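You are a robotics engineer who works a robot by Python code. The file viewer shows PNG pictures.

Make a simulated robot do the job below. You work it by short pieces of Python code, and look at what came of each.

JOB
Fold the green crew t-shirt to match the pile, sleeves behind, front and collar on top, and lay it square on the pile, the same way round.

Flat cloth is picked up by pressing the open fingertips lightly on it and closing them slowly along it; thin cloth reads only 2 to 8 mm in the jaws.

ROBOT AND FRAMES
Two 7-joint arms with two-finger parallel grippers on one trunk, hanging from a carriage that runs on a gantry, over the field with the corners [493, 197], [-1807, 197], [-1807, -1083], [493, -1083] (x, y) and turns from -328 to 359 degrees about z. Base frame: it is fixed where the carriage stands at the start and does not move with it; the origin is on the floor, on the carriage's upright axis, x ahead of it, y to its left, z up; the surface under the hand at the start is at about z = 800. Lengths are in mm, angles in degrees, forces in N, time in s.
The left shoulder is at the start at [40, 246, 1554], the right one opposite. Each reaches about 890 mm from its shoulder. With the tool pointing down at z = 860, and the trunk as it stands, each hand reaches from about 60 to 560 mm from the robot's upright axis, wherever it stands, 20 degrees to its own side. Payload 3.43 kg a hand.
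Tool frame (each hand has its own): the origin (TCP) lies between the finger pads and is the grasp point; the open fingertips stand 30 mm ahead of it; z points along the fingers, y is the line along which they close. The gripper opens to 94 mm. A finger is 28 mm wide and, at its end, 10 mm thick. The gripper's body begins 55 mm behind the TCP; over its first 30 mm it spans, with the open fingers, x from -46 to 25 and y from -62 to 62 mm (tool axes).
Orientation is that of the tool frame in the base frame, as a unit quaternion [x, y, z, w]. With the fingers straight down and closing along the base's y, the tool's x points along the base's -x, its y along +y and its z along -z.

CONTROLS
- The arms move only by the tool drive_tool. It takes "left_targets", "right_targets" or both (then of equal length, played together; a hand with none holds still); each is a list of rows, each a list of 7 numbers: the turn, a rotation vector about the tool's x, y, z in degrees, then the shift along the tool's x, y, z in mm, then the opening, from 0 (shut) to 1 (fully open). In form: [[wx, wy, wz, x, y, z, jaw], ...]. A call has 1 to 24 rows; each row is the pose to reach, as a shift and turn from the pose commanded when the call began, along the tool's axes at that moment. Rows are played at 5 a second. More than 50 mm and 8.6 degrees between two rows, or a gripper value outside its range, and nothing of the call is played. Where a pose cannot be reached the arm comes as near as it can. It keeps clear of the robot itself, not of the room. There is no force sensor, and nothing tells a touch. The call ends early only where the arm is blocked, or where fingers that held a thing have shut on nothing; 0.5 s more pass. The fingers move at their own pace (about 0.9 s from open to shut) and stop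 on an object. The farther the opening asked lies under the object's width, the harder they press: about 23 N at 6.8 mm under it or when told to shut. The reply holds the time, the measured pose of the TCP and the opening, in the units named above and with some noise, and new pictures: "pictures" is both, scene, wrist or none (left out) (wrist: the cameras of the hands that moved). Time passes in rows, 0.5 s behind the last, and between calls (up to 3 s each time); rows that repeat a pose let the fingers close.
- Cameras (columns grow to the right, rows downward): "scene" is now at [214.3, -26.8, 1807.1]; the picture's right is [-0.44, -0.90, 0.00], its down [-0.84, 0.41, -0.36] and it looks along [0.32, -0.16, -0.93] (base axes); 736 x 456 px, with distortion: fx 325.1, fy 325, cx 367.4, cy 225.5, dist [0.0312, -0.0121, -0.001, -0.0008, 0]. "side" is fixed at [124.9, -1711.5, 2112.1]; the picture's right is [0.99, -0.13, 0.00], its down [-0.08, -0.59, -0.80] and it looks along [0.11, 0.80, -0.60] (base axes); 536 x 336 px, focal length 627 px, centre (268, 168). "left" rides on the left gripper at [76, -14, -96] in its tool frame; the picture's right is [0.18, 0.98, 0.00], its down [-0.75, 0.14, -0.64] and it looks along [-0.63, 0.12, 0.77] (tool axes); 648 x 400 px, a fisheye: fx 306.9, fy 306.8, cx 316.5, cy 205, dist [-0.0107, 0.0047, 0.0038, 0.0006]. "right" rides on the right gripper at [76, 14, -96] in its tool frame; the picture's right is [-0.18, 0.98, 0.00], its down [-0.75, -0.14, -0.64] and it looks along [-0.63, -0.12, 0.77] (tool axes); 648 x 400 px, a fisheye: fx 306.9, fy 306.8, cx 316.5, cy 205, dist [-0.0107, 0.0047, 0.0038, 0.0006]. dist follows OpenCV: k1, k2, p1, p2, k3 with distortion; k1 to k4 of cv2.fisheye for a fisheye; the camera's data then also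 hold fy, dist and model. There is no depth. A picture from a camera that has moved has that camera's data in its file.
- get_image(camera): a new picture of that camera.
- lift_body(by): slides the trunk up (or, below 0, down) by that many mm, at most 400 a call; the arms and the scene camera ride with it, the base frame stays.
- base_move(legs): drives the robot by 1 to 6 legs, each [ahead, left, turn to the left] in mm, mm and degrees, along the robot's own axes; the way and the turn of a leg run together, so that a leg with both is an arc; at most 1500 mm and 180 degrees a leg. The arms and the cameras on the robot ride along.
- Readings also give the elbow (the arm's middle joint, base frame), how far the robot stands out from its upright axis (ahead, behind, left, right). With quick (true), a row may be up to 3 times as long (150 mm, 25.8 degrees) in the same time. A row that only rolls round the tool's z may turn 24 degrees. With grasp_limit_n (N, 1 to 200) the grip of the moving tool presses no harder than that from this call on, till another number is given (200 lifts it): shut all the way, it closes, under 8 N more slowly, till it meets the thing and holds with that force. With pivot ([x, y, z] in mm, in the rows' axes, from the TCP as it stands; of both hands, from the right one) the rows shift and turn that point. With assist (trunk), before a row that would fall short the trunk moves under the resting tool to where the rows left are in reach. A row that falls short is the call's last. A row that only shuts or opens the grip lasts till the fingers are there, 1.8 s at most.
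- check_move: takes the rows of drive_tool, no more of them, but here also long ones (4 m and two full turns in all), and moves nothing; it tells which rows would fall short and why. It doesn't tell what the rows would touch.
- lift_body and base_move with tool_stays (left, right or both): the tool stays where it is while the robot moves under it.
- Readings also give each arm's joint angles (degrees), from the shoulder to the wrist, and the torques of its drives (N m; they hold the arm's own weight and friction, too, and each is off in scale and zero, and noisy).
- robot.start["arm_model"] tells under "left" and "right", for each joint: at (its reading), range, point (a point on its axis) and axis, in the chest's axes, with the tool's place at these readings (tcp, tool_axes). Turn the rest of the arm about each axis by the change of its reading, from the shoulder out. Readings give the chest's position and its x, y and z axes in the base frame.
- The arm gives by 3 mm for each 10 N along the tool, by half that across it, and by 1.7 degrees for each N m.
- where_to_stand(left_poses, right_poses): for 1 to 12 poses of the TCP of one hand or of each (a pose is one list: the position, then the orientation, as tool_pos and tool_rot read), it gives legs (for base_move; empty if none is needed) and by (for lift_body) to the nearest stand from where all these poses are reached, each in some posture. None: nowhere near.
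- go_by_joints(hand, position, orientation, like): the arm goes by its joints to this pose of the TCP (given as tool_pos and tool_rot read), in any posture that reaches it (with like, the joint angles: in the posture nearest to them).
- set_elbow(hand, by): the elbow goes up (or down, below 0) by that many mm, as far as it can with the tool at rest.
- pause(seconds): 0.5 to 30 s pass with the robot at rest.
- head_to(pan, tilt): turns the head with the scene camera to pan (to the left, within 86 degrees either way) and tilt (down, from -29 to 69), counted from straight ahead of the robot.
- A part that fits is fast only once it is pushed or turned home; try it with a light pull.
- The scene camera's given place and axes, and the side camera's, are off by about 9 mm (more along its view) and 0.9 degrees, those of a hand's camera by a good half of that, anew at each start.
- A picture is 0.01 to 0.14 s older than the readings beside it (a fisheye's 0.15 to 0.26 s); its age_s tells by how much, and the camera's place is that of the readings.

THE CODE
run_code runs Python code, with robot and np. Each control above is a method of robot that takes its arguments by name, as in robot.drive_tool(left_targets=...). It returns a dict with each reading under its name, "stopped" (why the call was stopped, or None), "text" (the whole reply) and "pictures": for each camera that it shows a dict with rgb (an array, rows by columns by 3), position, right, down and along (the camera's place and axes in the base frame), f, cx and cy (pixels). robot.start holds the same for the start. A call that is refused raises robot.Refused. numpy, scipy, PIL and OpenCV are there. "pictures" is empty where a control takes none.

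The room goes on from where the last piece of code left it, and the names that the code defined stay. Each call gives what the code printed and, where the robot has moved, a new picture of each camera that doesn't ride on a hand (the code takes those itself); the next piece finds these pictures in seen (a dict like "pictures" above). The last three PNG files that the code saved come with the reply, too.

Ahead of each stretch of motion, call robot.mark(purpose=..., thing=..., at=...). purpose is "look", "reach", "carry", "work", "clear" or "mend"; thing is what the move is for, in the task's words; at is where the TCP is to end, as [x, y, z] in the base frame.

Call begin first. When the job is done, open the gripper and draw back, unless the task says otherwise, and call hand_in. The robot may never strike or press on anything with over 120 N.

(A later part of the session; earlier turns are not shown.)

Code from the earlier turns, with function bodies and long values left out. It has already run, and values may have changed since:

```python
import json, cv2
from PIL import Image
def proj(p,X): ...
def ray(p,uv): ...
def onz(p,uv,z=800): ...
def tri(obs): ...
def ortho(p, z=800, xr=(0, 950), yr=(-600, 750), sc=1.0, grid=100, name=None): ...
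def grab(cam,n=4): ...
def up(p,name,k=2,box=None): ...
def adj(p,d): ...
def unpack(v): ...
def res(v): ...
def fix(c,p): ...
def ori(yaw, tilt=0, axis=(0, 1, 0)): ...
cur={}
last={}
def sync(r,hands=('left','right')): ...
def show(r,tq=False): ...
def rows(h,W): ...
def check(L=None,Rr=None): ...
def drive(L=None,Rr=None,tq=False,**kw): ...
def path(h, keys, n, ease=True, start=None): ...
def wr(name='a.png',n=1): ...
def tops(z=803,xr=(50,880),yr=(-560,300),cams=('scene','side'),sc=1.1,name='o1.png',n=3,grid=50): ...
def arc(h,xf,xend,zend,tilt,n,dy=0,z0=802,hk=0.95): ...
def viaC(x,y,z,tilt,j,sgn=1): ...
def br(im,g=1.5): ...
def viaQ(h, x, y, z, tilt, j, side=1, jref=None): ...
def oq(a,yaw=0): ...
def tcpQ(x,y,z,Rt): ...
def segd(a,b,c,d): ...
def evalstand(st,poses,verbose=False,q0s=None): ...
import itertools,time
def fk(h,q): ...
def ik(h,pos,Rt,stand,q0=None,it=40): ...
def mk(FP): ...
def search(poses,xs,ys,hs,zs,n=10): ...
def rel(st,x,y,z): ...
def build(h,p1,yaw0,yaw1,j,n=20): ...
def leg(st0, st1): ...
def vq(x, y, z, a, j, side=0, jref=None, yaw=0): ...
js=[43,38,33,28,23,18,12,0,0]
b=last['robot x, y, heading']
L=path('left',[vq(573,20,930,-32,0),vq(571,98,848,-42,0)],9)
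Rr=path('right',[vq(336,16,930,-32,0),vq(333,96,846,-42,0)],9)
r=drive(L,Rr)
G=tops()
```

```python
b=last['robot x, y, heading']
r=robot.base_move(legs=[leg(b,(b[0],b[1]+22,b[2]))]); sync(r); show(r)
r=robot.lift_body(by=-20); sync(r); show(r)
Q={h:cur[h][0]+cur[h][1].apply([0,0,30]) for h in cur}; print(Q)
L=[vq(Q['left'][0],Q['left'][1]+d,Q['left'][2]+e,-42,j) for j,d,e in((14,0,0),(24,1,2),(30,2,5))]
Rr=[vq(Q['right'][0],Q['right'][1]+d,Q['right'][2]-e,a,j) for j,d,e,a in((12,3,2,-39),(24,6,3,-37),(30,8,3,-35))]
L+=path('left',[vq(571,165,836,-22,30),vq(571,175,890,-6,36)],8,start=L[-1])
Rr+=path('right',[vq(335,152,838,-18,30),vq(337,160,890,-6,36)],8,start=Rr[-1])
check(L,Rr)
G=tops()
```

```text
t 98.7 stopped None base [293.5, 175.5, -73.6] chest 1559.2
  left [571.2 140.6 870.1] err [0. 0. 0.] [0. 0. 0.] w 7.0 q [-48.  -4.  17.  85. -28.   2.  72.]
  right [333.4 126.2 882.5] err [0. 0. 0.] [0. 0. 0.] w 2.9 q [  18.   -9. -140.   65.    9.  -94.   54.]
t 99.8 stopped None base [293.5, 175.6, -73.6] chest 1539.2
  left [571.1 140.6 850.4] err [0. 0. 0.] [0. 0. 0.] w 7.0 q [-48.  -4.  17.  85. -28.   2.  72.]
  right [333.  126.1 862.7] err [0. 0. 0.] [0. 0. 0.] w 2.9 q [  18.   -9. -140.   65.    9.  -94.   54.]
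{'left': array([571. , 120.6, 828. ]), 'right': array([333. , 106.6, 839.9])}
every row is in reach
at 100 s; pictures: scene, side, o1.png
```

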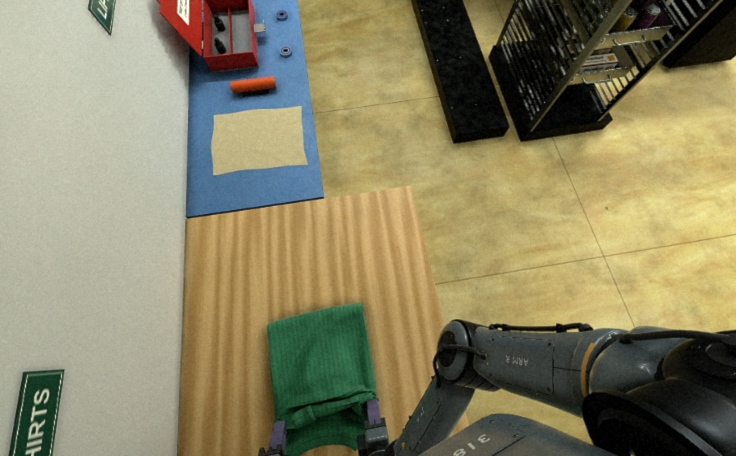

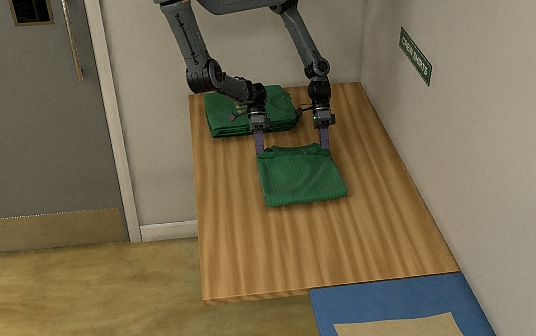

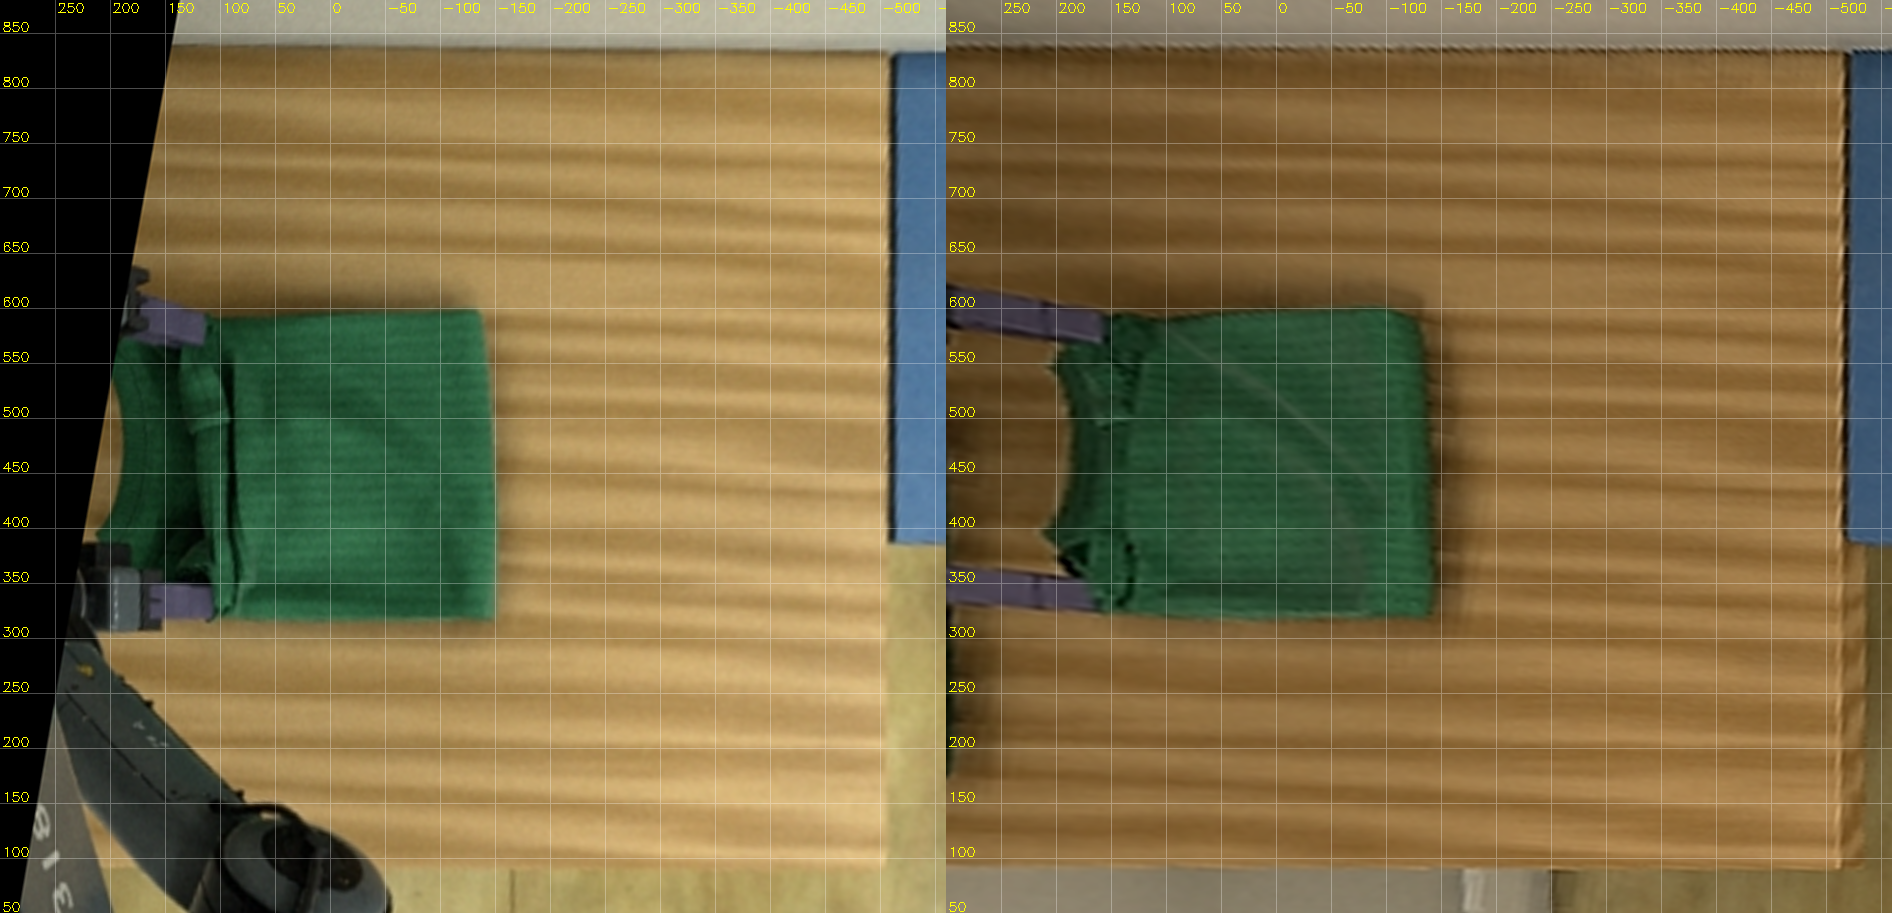

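```python
robot.mark(purpose='clear',thing='let go of the hem of the green t-shirt',at=[571,150,930])
L=[vq(571,120.6+d,828+e,-42,j) for j,d,e in((0,0,0),(14,0,0),(24,1,2),(30,2,5))]
Rr=[vq(333,106.6+d,840-e,a,j) for j,d,e,a in((0,10,3,-38),(12,12,4,-37),(24,13,4,-36),(30,15,3,-35))]
L+=path('left',[vq(571,165,836,-22,30),vq(572,160,895,-10,36),vq(575,40,925,-3,46),vq(578,-100,880,0,52)],16,start=L[-1])
Rr+=path('right',[vq(335,158,838,-18,30),vq(337,152,895,-10,36),vq(338,35,925,-3,46),vq(338,-108,880,0,52)],16,start=Rr[-1])
t=robot.check_move(left_targets=rows('left',L),right_targets=rows('right',Rr))['text']; print(t)
if 'every row' in t:
    r=drive(L[:11],Rr[:11])
    robot.mark(purpose='reach',thing='the two corners of the fold of the green t-shirt',at=[578,-110,836])
    r=drive(L[11:],Rr[11:]); print(r['left_elbow'],r['stands out'])
    W=wr(); G=tops(); up(G['side'],'b.png',5,(170,70,480,320))
```

```text
every row is in reach
t 102.6 stopped None base [293.5, 175.6, -73.6] chest 1539.1
  left [571.8 161.8 928.5] err [-0.4  0.   0.2] [-0.2 -0.  -0.1] w 36.8 q [-56.  -8.  13. 116. -18. -50.  74.]
  right [338.  142.8 934.4] err [ 0.7 -0.7 -0.4] [ 0.3 -0.  -0.1] w 38.7 q [  11.   14. -104.   98.   -5.  -85.   35.]
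t 105.1 stopped None base [293.5, 175.6, -73.6] chest 1539.1
  left [ 577.9 -100.6  910. ] err [-0.1 -0.6  0. ] [-0.1 -0.2  0. ] w 51.8 q [-12.   1.  -9.  90.   8. -78.  75.]
  right [ 338.5 -108.2  909.5] err [ 0.5 -0.2 -0.5] [-0.1  0.  -0.1] w 52.8 q [ -2.  10. -42.  87. -28. -77.  -3.]
[524.0, 244.0, 1201.0] [400.0, 90.0, 300.0, 360.0]
at 105 s; pictures: scene, side, a.png, o1.png, b.png
```

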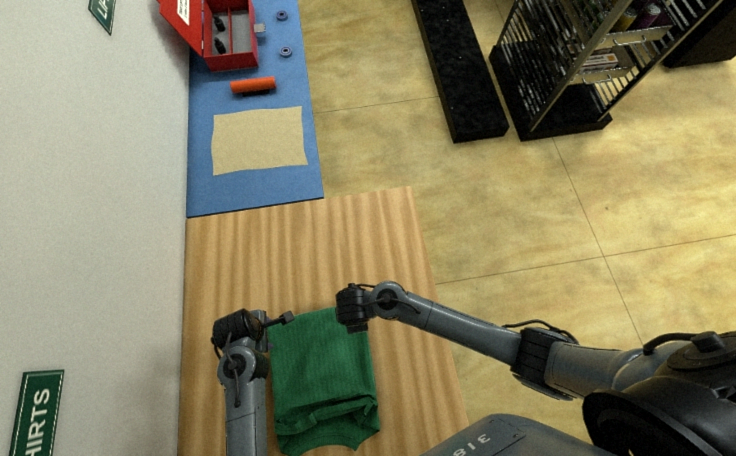

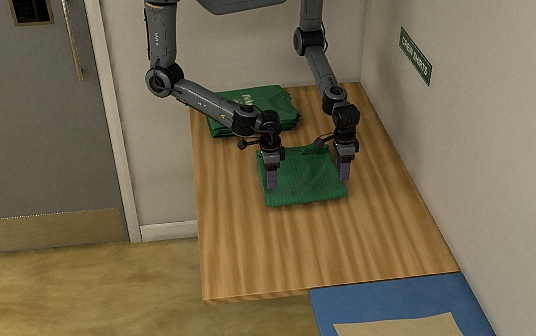

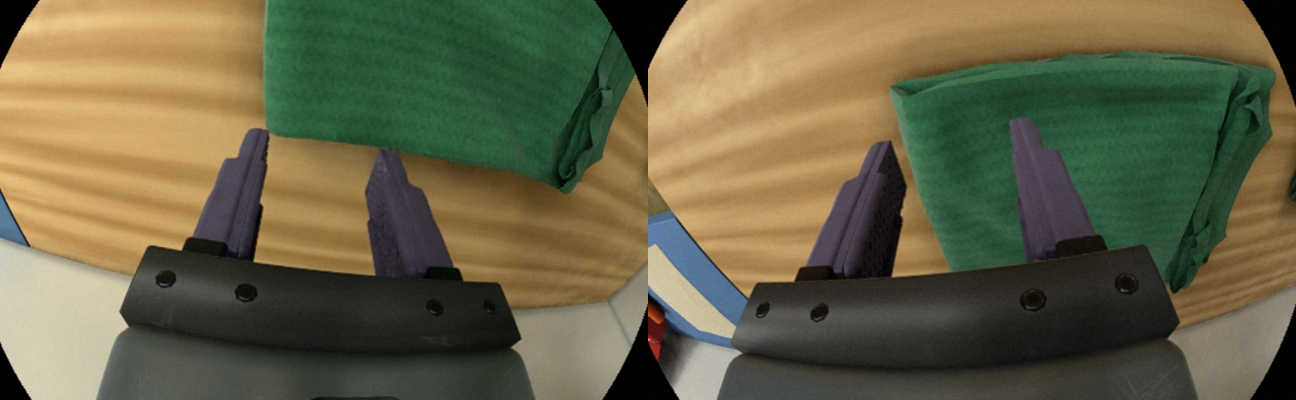

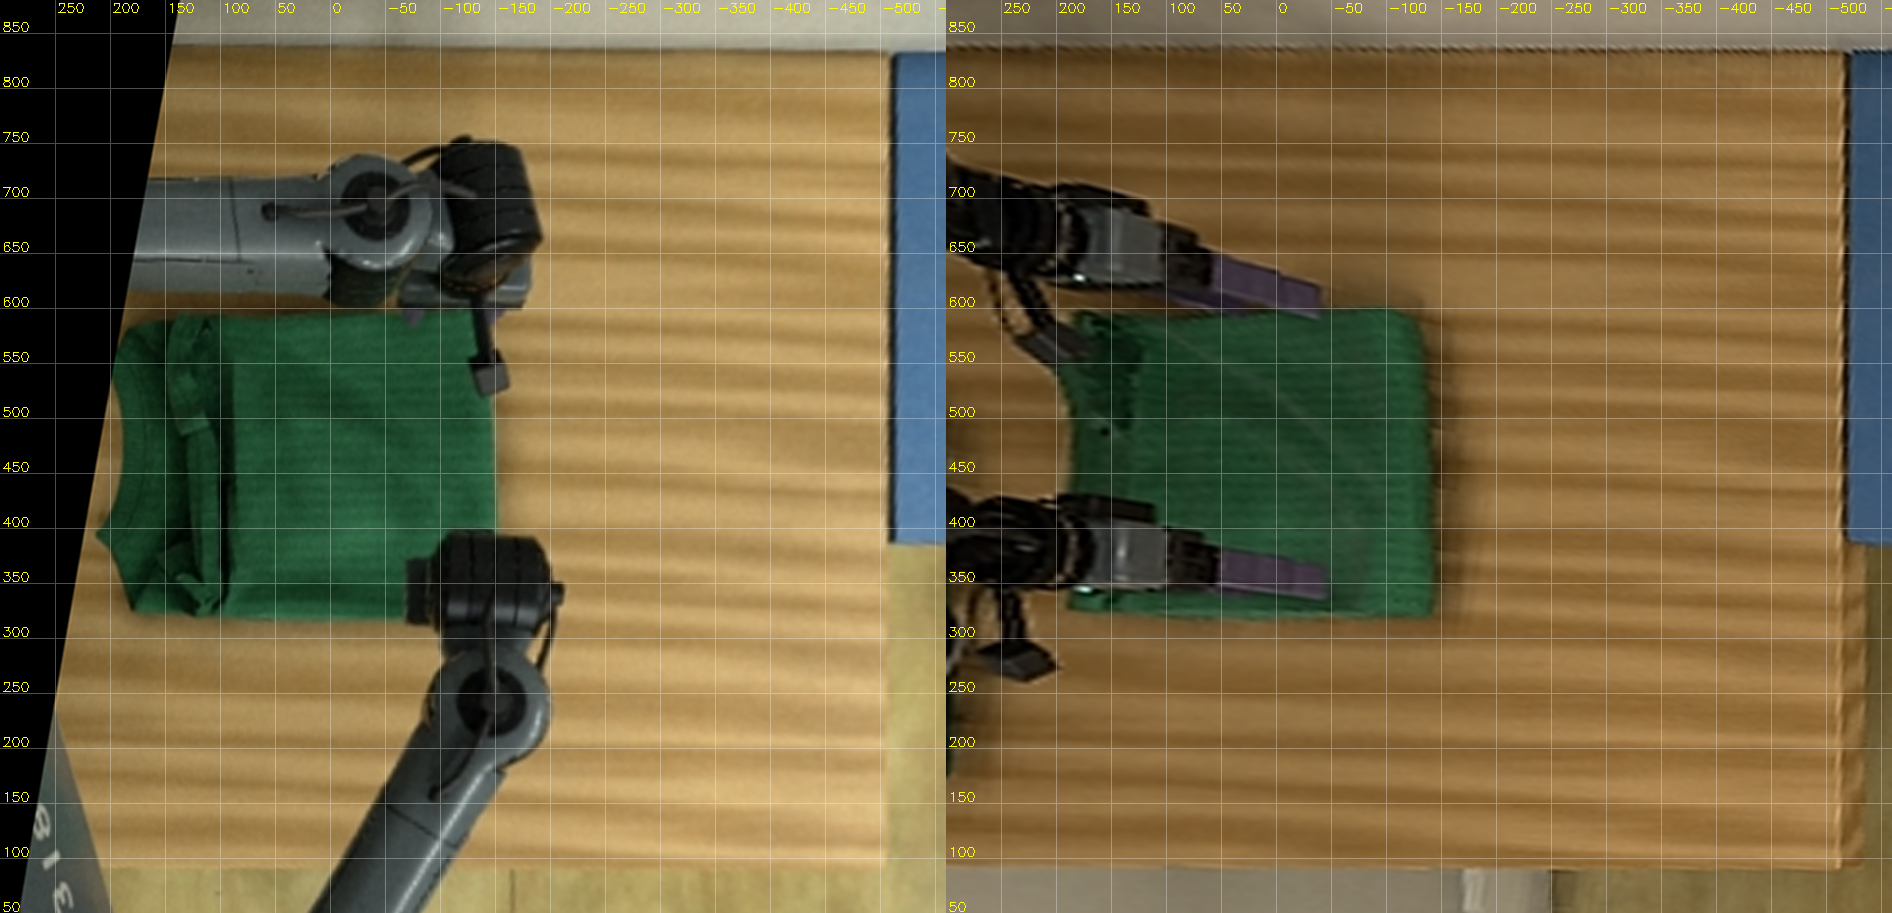

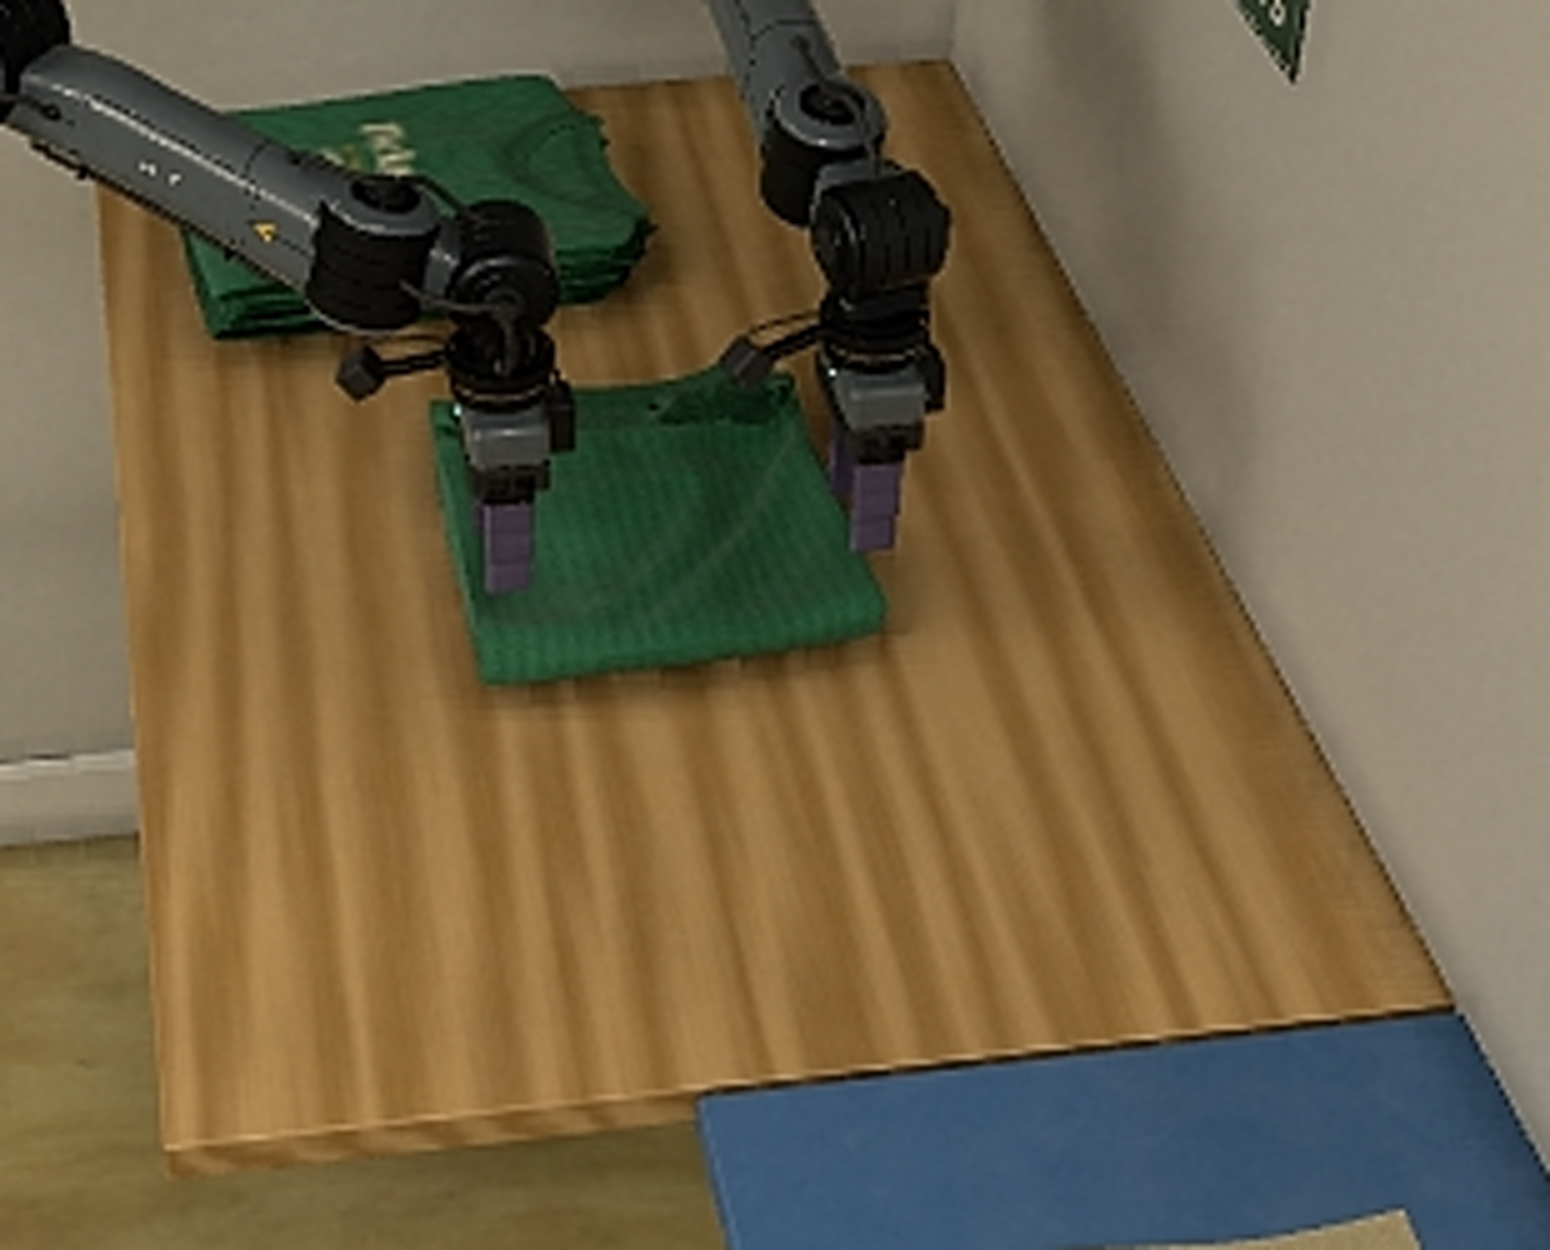

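```python
G={c:fix(c,grab(c,4)) for c in ['left','right','scene']}
Image.fromarray(br(np.hstack([ortho(G[c],z=812,xr=(290,630),yr=(-190,10),sc=2.6,grid=50) for c in('scene','left','right')]),1.3)).save('o2.png')
Image.fromarray(br(cv2.resize(G['right']['rgb'][30:310,220:648],None,fx=4,fy=4,interpolation=cv2.INTER_CUBIC),1.4)).save('a.png')
```

```text
at 105 s; pictures: o2.png, a.png
```

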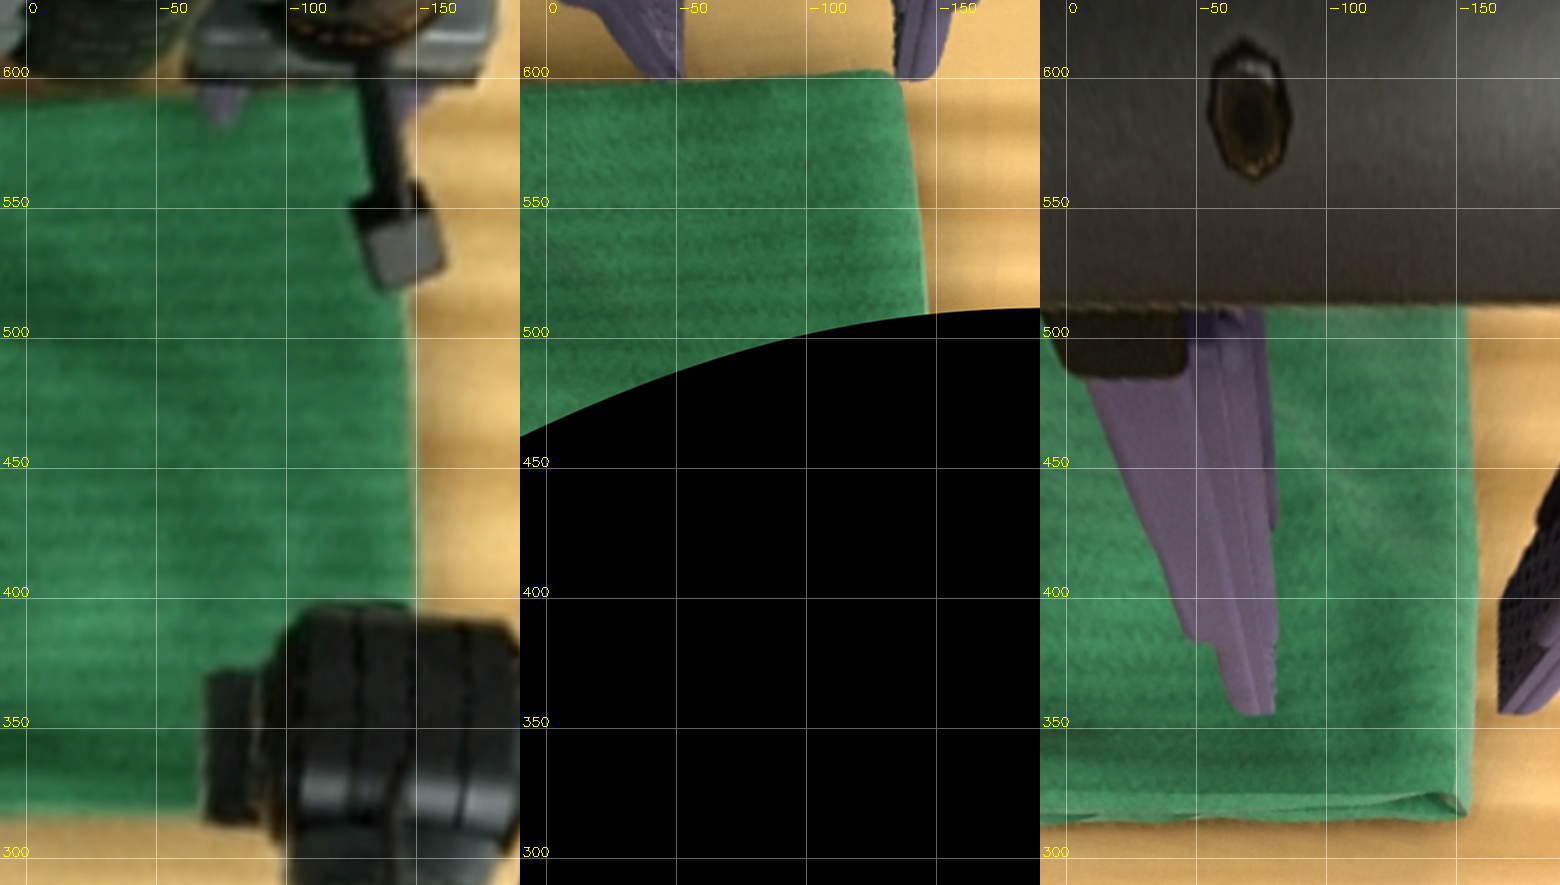

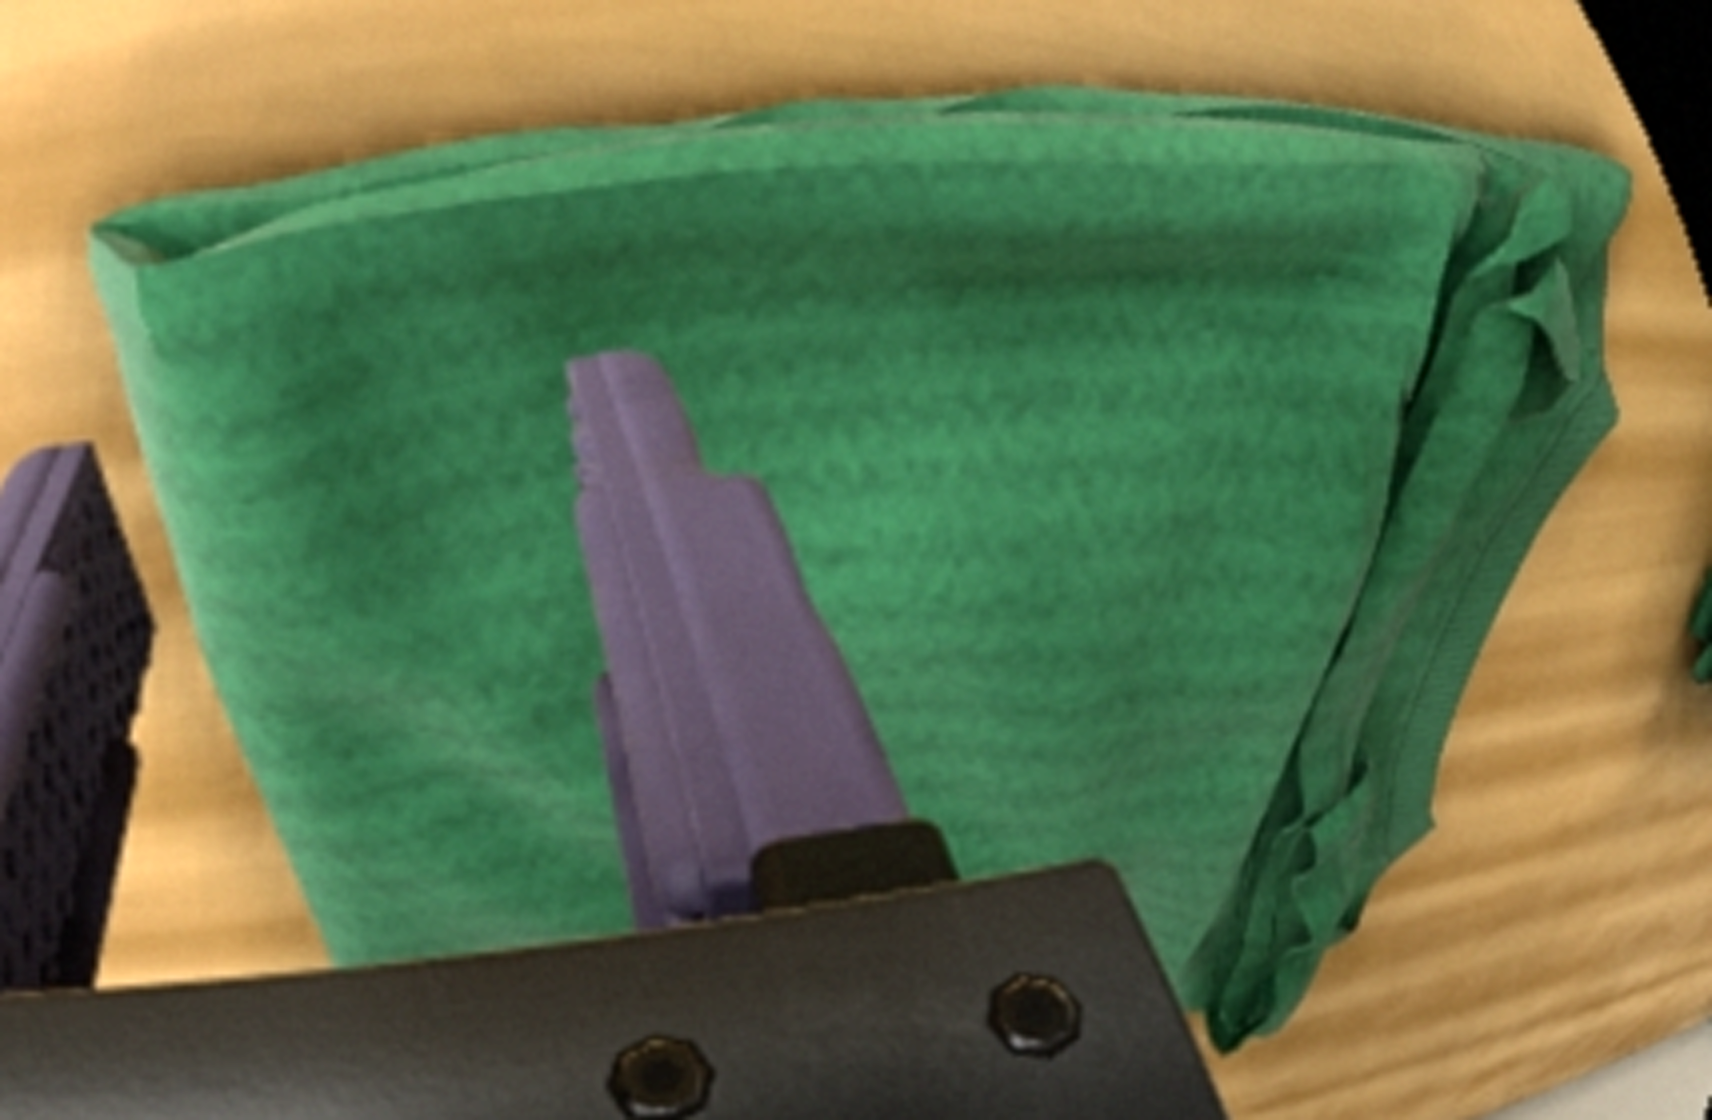

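```python
PY=3.7   # pile yaw
def layposes(d,z,a,half=119,cy=417,cx=170):
    # d: distance along the pile's axis from its near edge point (cx,cy)
    u=np.array([np.cos(np.radians(PY)),np.sin(np.radians(PY))]); v=np.array([-u[1],u[0]]); c=np.array([cx,cy])+d*u
    return {h:vq(*(c+sg*half*v),z,a,0,yaw=90+PY) for h,sg in(('left',1),('right',-1))}
LP=[(390,1200,-45),(300,1130,-45),(160,1010,-45),(25,885,-45),(-50,900,-35)]
PL={h:[layposes(*k)[h][:2] for k in LP] for h in('left','right')}
print(PL['left'][0][1].apply([0,0,1]),PL['left'][0][1].apply([1,0,0]))
resu=[]
for x,y,hd,z in itertools.product((-120,-70,-20,30),(185,),(20,30,40,50),(1560,1620)):
    st=(x,y,hd,z); e=evalstand(st,PL)
    q2=min(ik('right',p,Rt,st,[0,25,-40,80,0,-60,0.])[0][1] for p,Rt in PL['right'])
    resu.append((st,tuple(float(v) for v in e),round(q2)))
for a in sorted(resu,key=lambda a:a[1][0]-a[1][1])[:16]: print(a)
```

```text
[ 0.7  0.  -0.7] [ 0.1 -1.   0. ]
((-20, 185, 20, 1620), (0.0, 11.0, 224.0, 284.0, 68.0, 432.0), -13)
((30, 185, 30, 1620), (0.0, 11.0, 225.0, 284.0, 68.0, 419.0), -15)
((-70, 185, 20, 1620), (0.0, 10.0, 227.0, 296.0, 60.0, 438.0), -9)
((-20, 185, 30, 1620), (0.0, 10.0, 229.0, 307.0, 59.0, 432.0), -10)
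((30, 185, 20, 1620), (0.0, 10.0, 222.0, 268.0, 76.0, 423.0), -17)
((30, 185, 40, 1620), (0.0, 10.0, 228.0, 298.0, 61.0, 426.0), -12)
((-120, 185, 20, 1620), (0.0, 9.0, 229.0, 305.0, 56.0, 442.0), -7)
((-70, 185, 30, 1620), (0.0, 9.0, 231.0, 319.0, 51.0, 446.0), -5)
((30, 185, 20, 1560), (0.0, 9.0, 219.0, 285.0, 95.0, 404.0), -11)
((-120, 185, 20, 1560), (0.0, 8.0, 229.0, 321.0, 60.0, 435.0), 1)
((-70, 185, 20, 1560), (0.0, 8.0, 225.0, 312.0, 71.0, 424.0), -2)
((-70, 185, 30, 1560), (0.0, 8.0, 231.0, 317.0, 57.0, 440.0), 1)
((-20, 185, 20, 1560), (0.0, 8.0, 222.0, 300.0, 83.0, 413.0), -7)
((-20, 185, 30, 1560), (0.0, 8.0, 227.0, 303.0, 70.0, 421.0), -4)
((-20, 185, 40, 1560), (0.0, 8.0, 230.0, 308.0, 58.0, 444.0), -1)
((-20, 185, 40, 1620), (0.0, 8.0, 232.0, 309.0, 51.0, 447.0), -6)
at 105 s; pictures: none, as the robot has not moved
```

```python
for st in [(-80,185,22,1539),(-110,185,22,1539),(-80,185,28,1539)]:
    print(st,evalstand(st,PL,True))
```

```text
left [ 530.  560. 1221.] 0.0 [ 29. -15.   4.  80.   3. -66.  67.] elbow [  71.  417. 1268.]
    left [ 441.  554. 1151.] 0.0 [ 12.  -9.   3.  94. -13. -63.  81.] elbow [ -23.  415. 1218.]
    left [ 301.  545. 1031.] 0.0 [-11.   0.   2. 101. -21. -44.  90.] elbow [-169.  416. 1201.]
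    left [166. 536. 906.] 0.0 [-26.   6.   2.  91. -18. -19.  88.] elbow [-259.  419. 1222.]
    left [ 95. 531. 925.] 0.0 [-35.  10.   3. 103. -19. -30.  94.] elbow [-314.  423. 1249.]
    right [ 546.  322. 1221.] 0.0 [ 39.  18. -51.  92.  -4. -85. -20.] elbow [ 289.  -22. 1297.]
    right [ 456.  316. 1151.] 0.0 [ 39.  24. -71.  99.   3. -87.  -8.] elbow [ 287.  -53. 1297.]
    right [ 316.  307. 1031.] 0.0 [  45.   19. -106.   96.   12.  -90.   17.] elbow [ 292.  -18. 1300.]
    right [181. 298. 906.] 0.0 [  36.    2. -125.   75.   14.  -88.   35.] elbow [ 215.   51. 1252.]
    right [111. 294. 925.] 0.0 [  31.    5. -118.   85.    9.  -91.   35.] elbow [ 200.   30. 1240.]
(-80, 185, 22, 1539) (np.float64(0.0), 8, 227, 310, 71, 423)
    left [ 530.  560. 1221.] 0.0 [ 34. -15.   4.  72.   4. -63.  67.] elbow [  63.  426. 1287.]
    left [ 441.  554. 1151.] 0.0 [ 16.  -9.   1.  88. -10. -61.  81.] elbow [ -30.  425. 1227.]
    left [ 301.  545. 1031.] 0.0 [ -7.  -0.   0.  96. -18. -45.  90.] elbow [-173.  424. 1199.]
    left [166. 536. 906.] 0.0 [-22.   6.  -0.  88. -16. -21.  89.] elbow [-267.  426. 1214.]
    left [ 95. 531. 925.] 0.0 [-31.  10.   0. 101. -18. -33.  94.] elbow [-323.  431. 1238.]
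    right [ 546.  322. 1221.] 0.0 [ 41.  17. -49.  87.  -7. -82. -21.] elbow [ 264.  -13. 1303.]
    right [ 456.  316. 1151.] 0.0 [ 39.  23. -67.  95.   2. -84. -11.] elbow [ 256.  -49. 1295.]
    right [ 316.  307. 1031.] 0.0 [  44.   20. -103.   94.   16.  -86.   10.] elbow [ 260.  -27. 1299.]
    right [181. 298. 906.] 0.0 [  36.    5. -123.   74.   23.  -85.   25.] elbow [ 191.   40. 1253.]
    right [111. 294. 925.] 0.0 [  31.    7. -117.   85.   18.  -88.   24.] elbow [ 178.   19. 1242.]
(-110, 185, 22, 1539) (np.float64(0.0), 8, 229, 318, 63, 431)
    left [ 530.  560. 1221.] 0.0 [ 33. -15.  -3.  73.  -3. -63.  75.] elbow [  61.  435. 1281.]
    left [ 441.  554. 1151.] 0.0 [ 16.  -8.  -5.  88. -15. -61.  87.] elbow [ -31.  434. 1225.]
    left [ 301.  545. 1031.] 0.0 [ -7.   3.  -6.  97. -20. -44.  92.] elbow [-174.  427. 1199.]
    left [166. 536. 906.] 0.0 [-21.   9.  -5.  88. -17. -20.  90.] elbow [-265.  425. 1215.]
    left [ 95. 531. 925.] 0.0 [-30.  13.  -3. 101. -20. -32.  94.] elbow [-319.  421. 1238.]
    right [ 546.  322. 1221.] 0.0 [ 35.  25. -46.  98.  -5. -88. -19.] elbow [ 304.  -27. 1292.]
    right [ 456.  316. 1151.] 0.0 [ 37.  31. -68. 104.   2. -89.  -4.] elbow [ 310.  -54. 1300.]
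    right [ 316.  307. 1031.] 0.0 [  45.   24. -104.  100.    7.  -92.   25.] elbow [ 317.   -8. 1304.]
    right [181. 298. 906.] 0.0 [  35.    6. -122.   78.    8.  -91.   43.] elbow [ 236.   65. 1252.]
    right [111. 294. 925.] 0.0 [  30.    8. -115.   87.    2.  -93.   43.] elbow [ 220.   44. 1238.]
(-80, 185, 28, 1539) (np.float64(0.0), 8, 230, 318, 61, 435)
at 105 s; pictures: none, as the robot has not moved
```

```python
robot.mark(purpose='reach',thing='the two corners of the fold of the green t-shirt',at=[577,-130,834])
YI={'left':-102,'right':-115}; XG={'left':577,'right':339}
T={h:path(h,[vq(XG[h],YI[h],828,9,48,1)],4)+[vq(XG[h],YI[h],z,9,48,1) for z in(817,811,807.5)] for h in YI}
t=robot.check_move(left_targets=rows('left',T['left']),right_targets=rows('right',T['right']))['text']; print(t)
if 'every row' in t: r=drive(T['left'],T['right'],tq=True)
W={c:grab(c,2) for c in['left','right']}
Image.fromarray(br(np.hstack([cv2.resize(W[c]['rgb'][0:280,170:480],None,fx=3,fy=3,interpolation=cv2.INTER_CUBIC) for c in W]),1.3)).save('a.png')
```

```text
every row is in reach
t 106.7 stopped None base [293.5, 175.6, -73.6] chest 1539.3
  left [ 577.  -131.3  835. ] err [ 0.  -0.9  1.6] [ 0.1 -0.1  0.1] w 48.6 q [  4.  -2. -10.  60.   8. -74.  76.] tq [7.91, -2.7, 0.09, 5.61, -0.08, 0.25, 0.1]
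  right [ 339.9 -144.   834.6] err [ 0.9 -0.6  1.2] [0.1 0.3 0. ] w 47.0 q [  8.   1. -33.  58. -31. -67. -12.] tq [9.42, -3.27, 0.17, 5.98, 0.03, 0.04, -0.08]
at 107 s; pictures: scene, side, a.png
```

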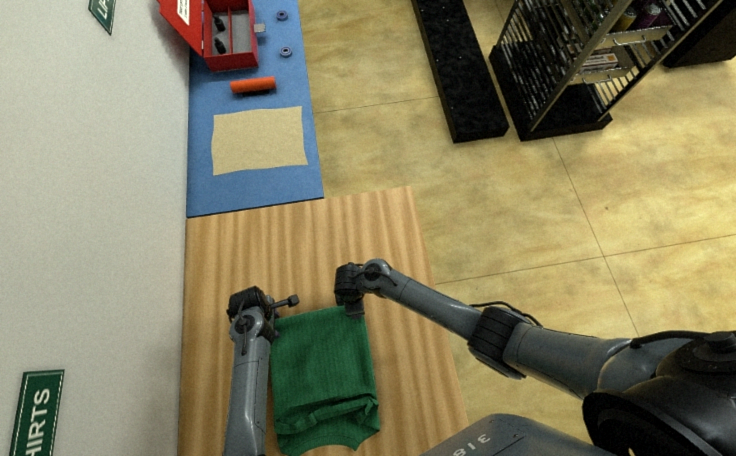

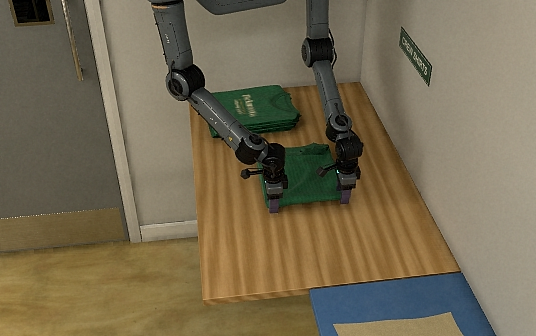

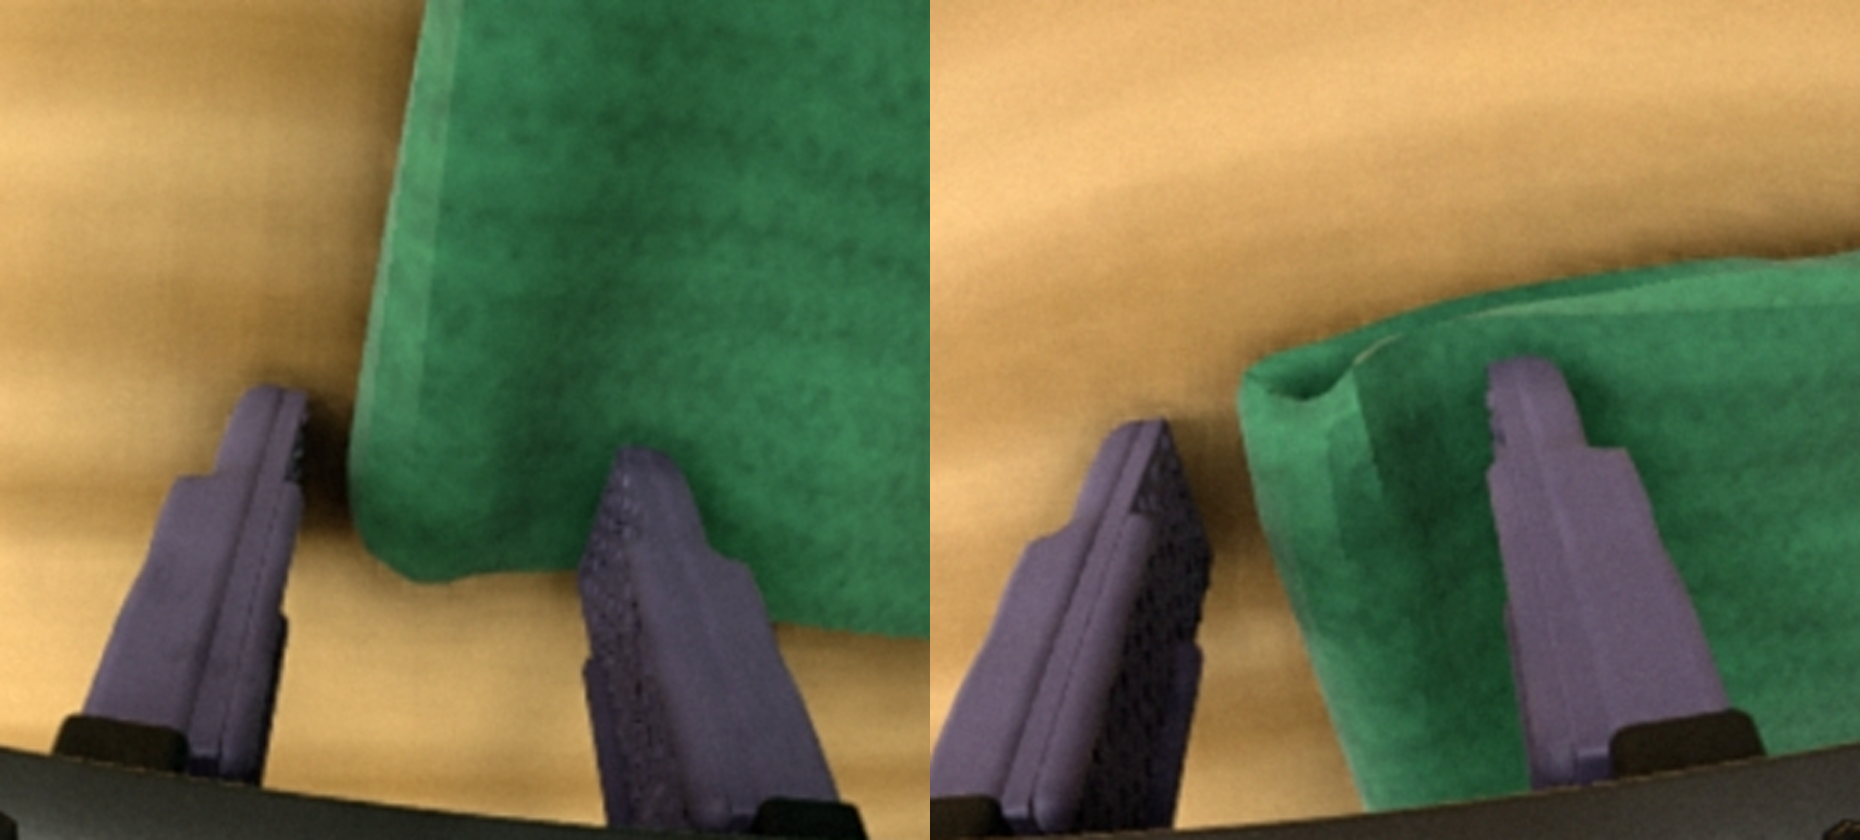

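```python
robot.mark(purpose='work',thing='grip the fold of the green t-shirt at both corners',at=[577,-115,834])
seq=[(43,9.7),(38,10.5),(33,12),(28,13.5),(23,15),(18,17),(12,18),(0,18),(0,18)]
T={h:[vq(XG[h],YI[h],807.2,a,j,1,max(j,11)) for j,a in seq] for h in YI}
r=drive(T['left'],T['right'],tq=True)
W={c:grab(c,2) for c in['left','right']}
Image.fromarray(br(np.hstack([cv2.resize(W[c]['rgb'][0:280,170:480],None,fx=3,fy=3,interpolation=cv2.INTER_CUBIC) for c in W]),1.3)).save('a.png')
G=tops(); up(G['side'],'b.png',5,(170,70,480,320))
```

```text
t 110.0 stopped None base [293.5, 175.6, -73.6] chest 1539.2
  left [ 576.8 -119.2  835.9] err [-0.2 -2.7  1.9] [ 0.2  0.  -0.2] w 9.3 q [  8.  -2. -12.  54.   9. -81.  77.] tq [8.54, -2.18, 0.44, 4.7, 0.11, 0.06, 0.13]
  right [ 340.5 -131.8  836.5] err [ 1.5 -2.3  2.5] [ 0.3 -0.2 -0. ] w 9.6 q [  9.  -4. -23.  51. -40. -71. -14.] tq [7.84, -2.2, -0.34, 4.37, -0.05, -0.07, -0.04]
at 110 s; pictures: scene, side, a.png, o1.png, b.png
```

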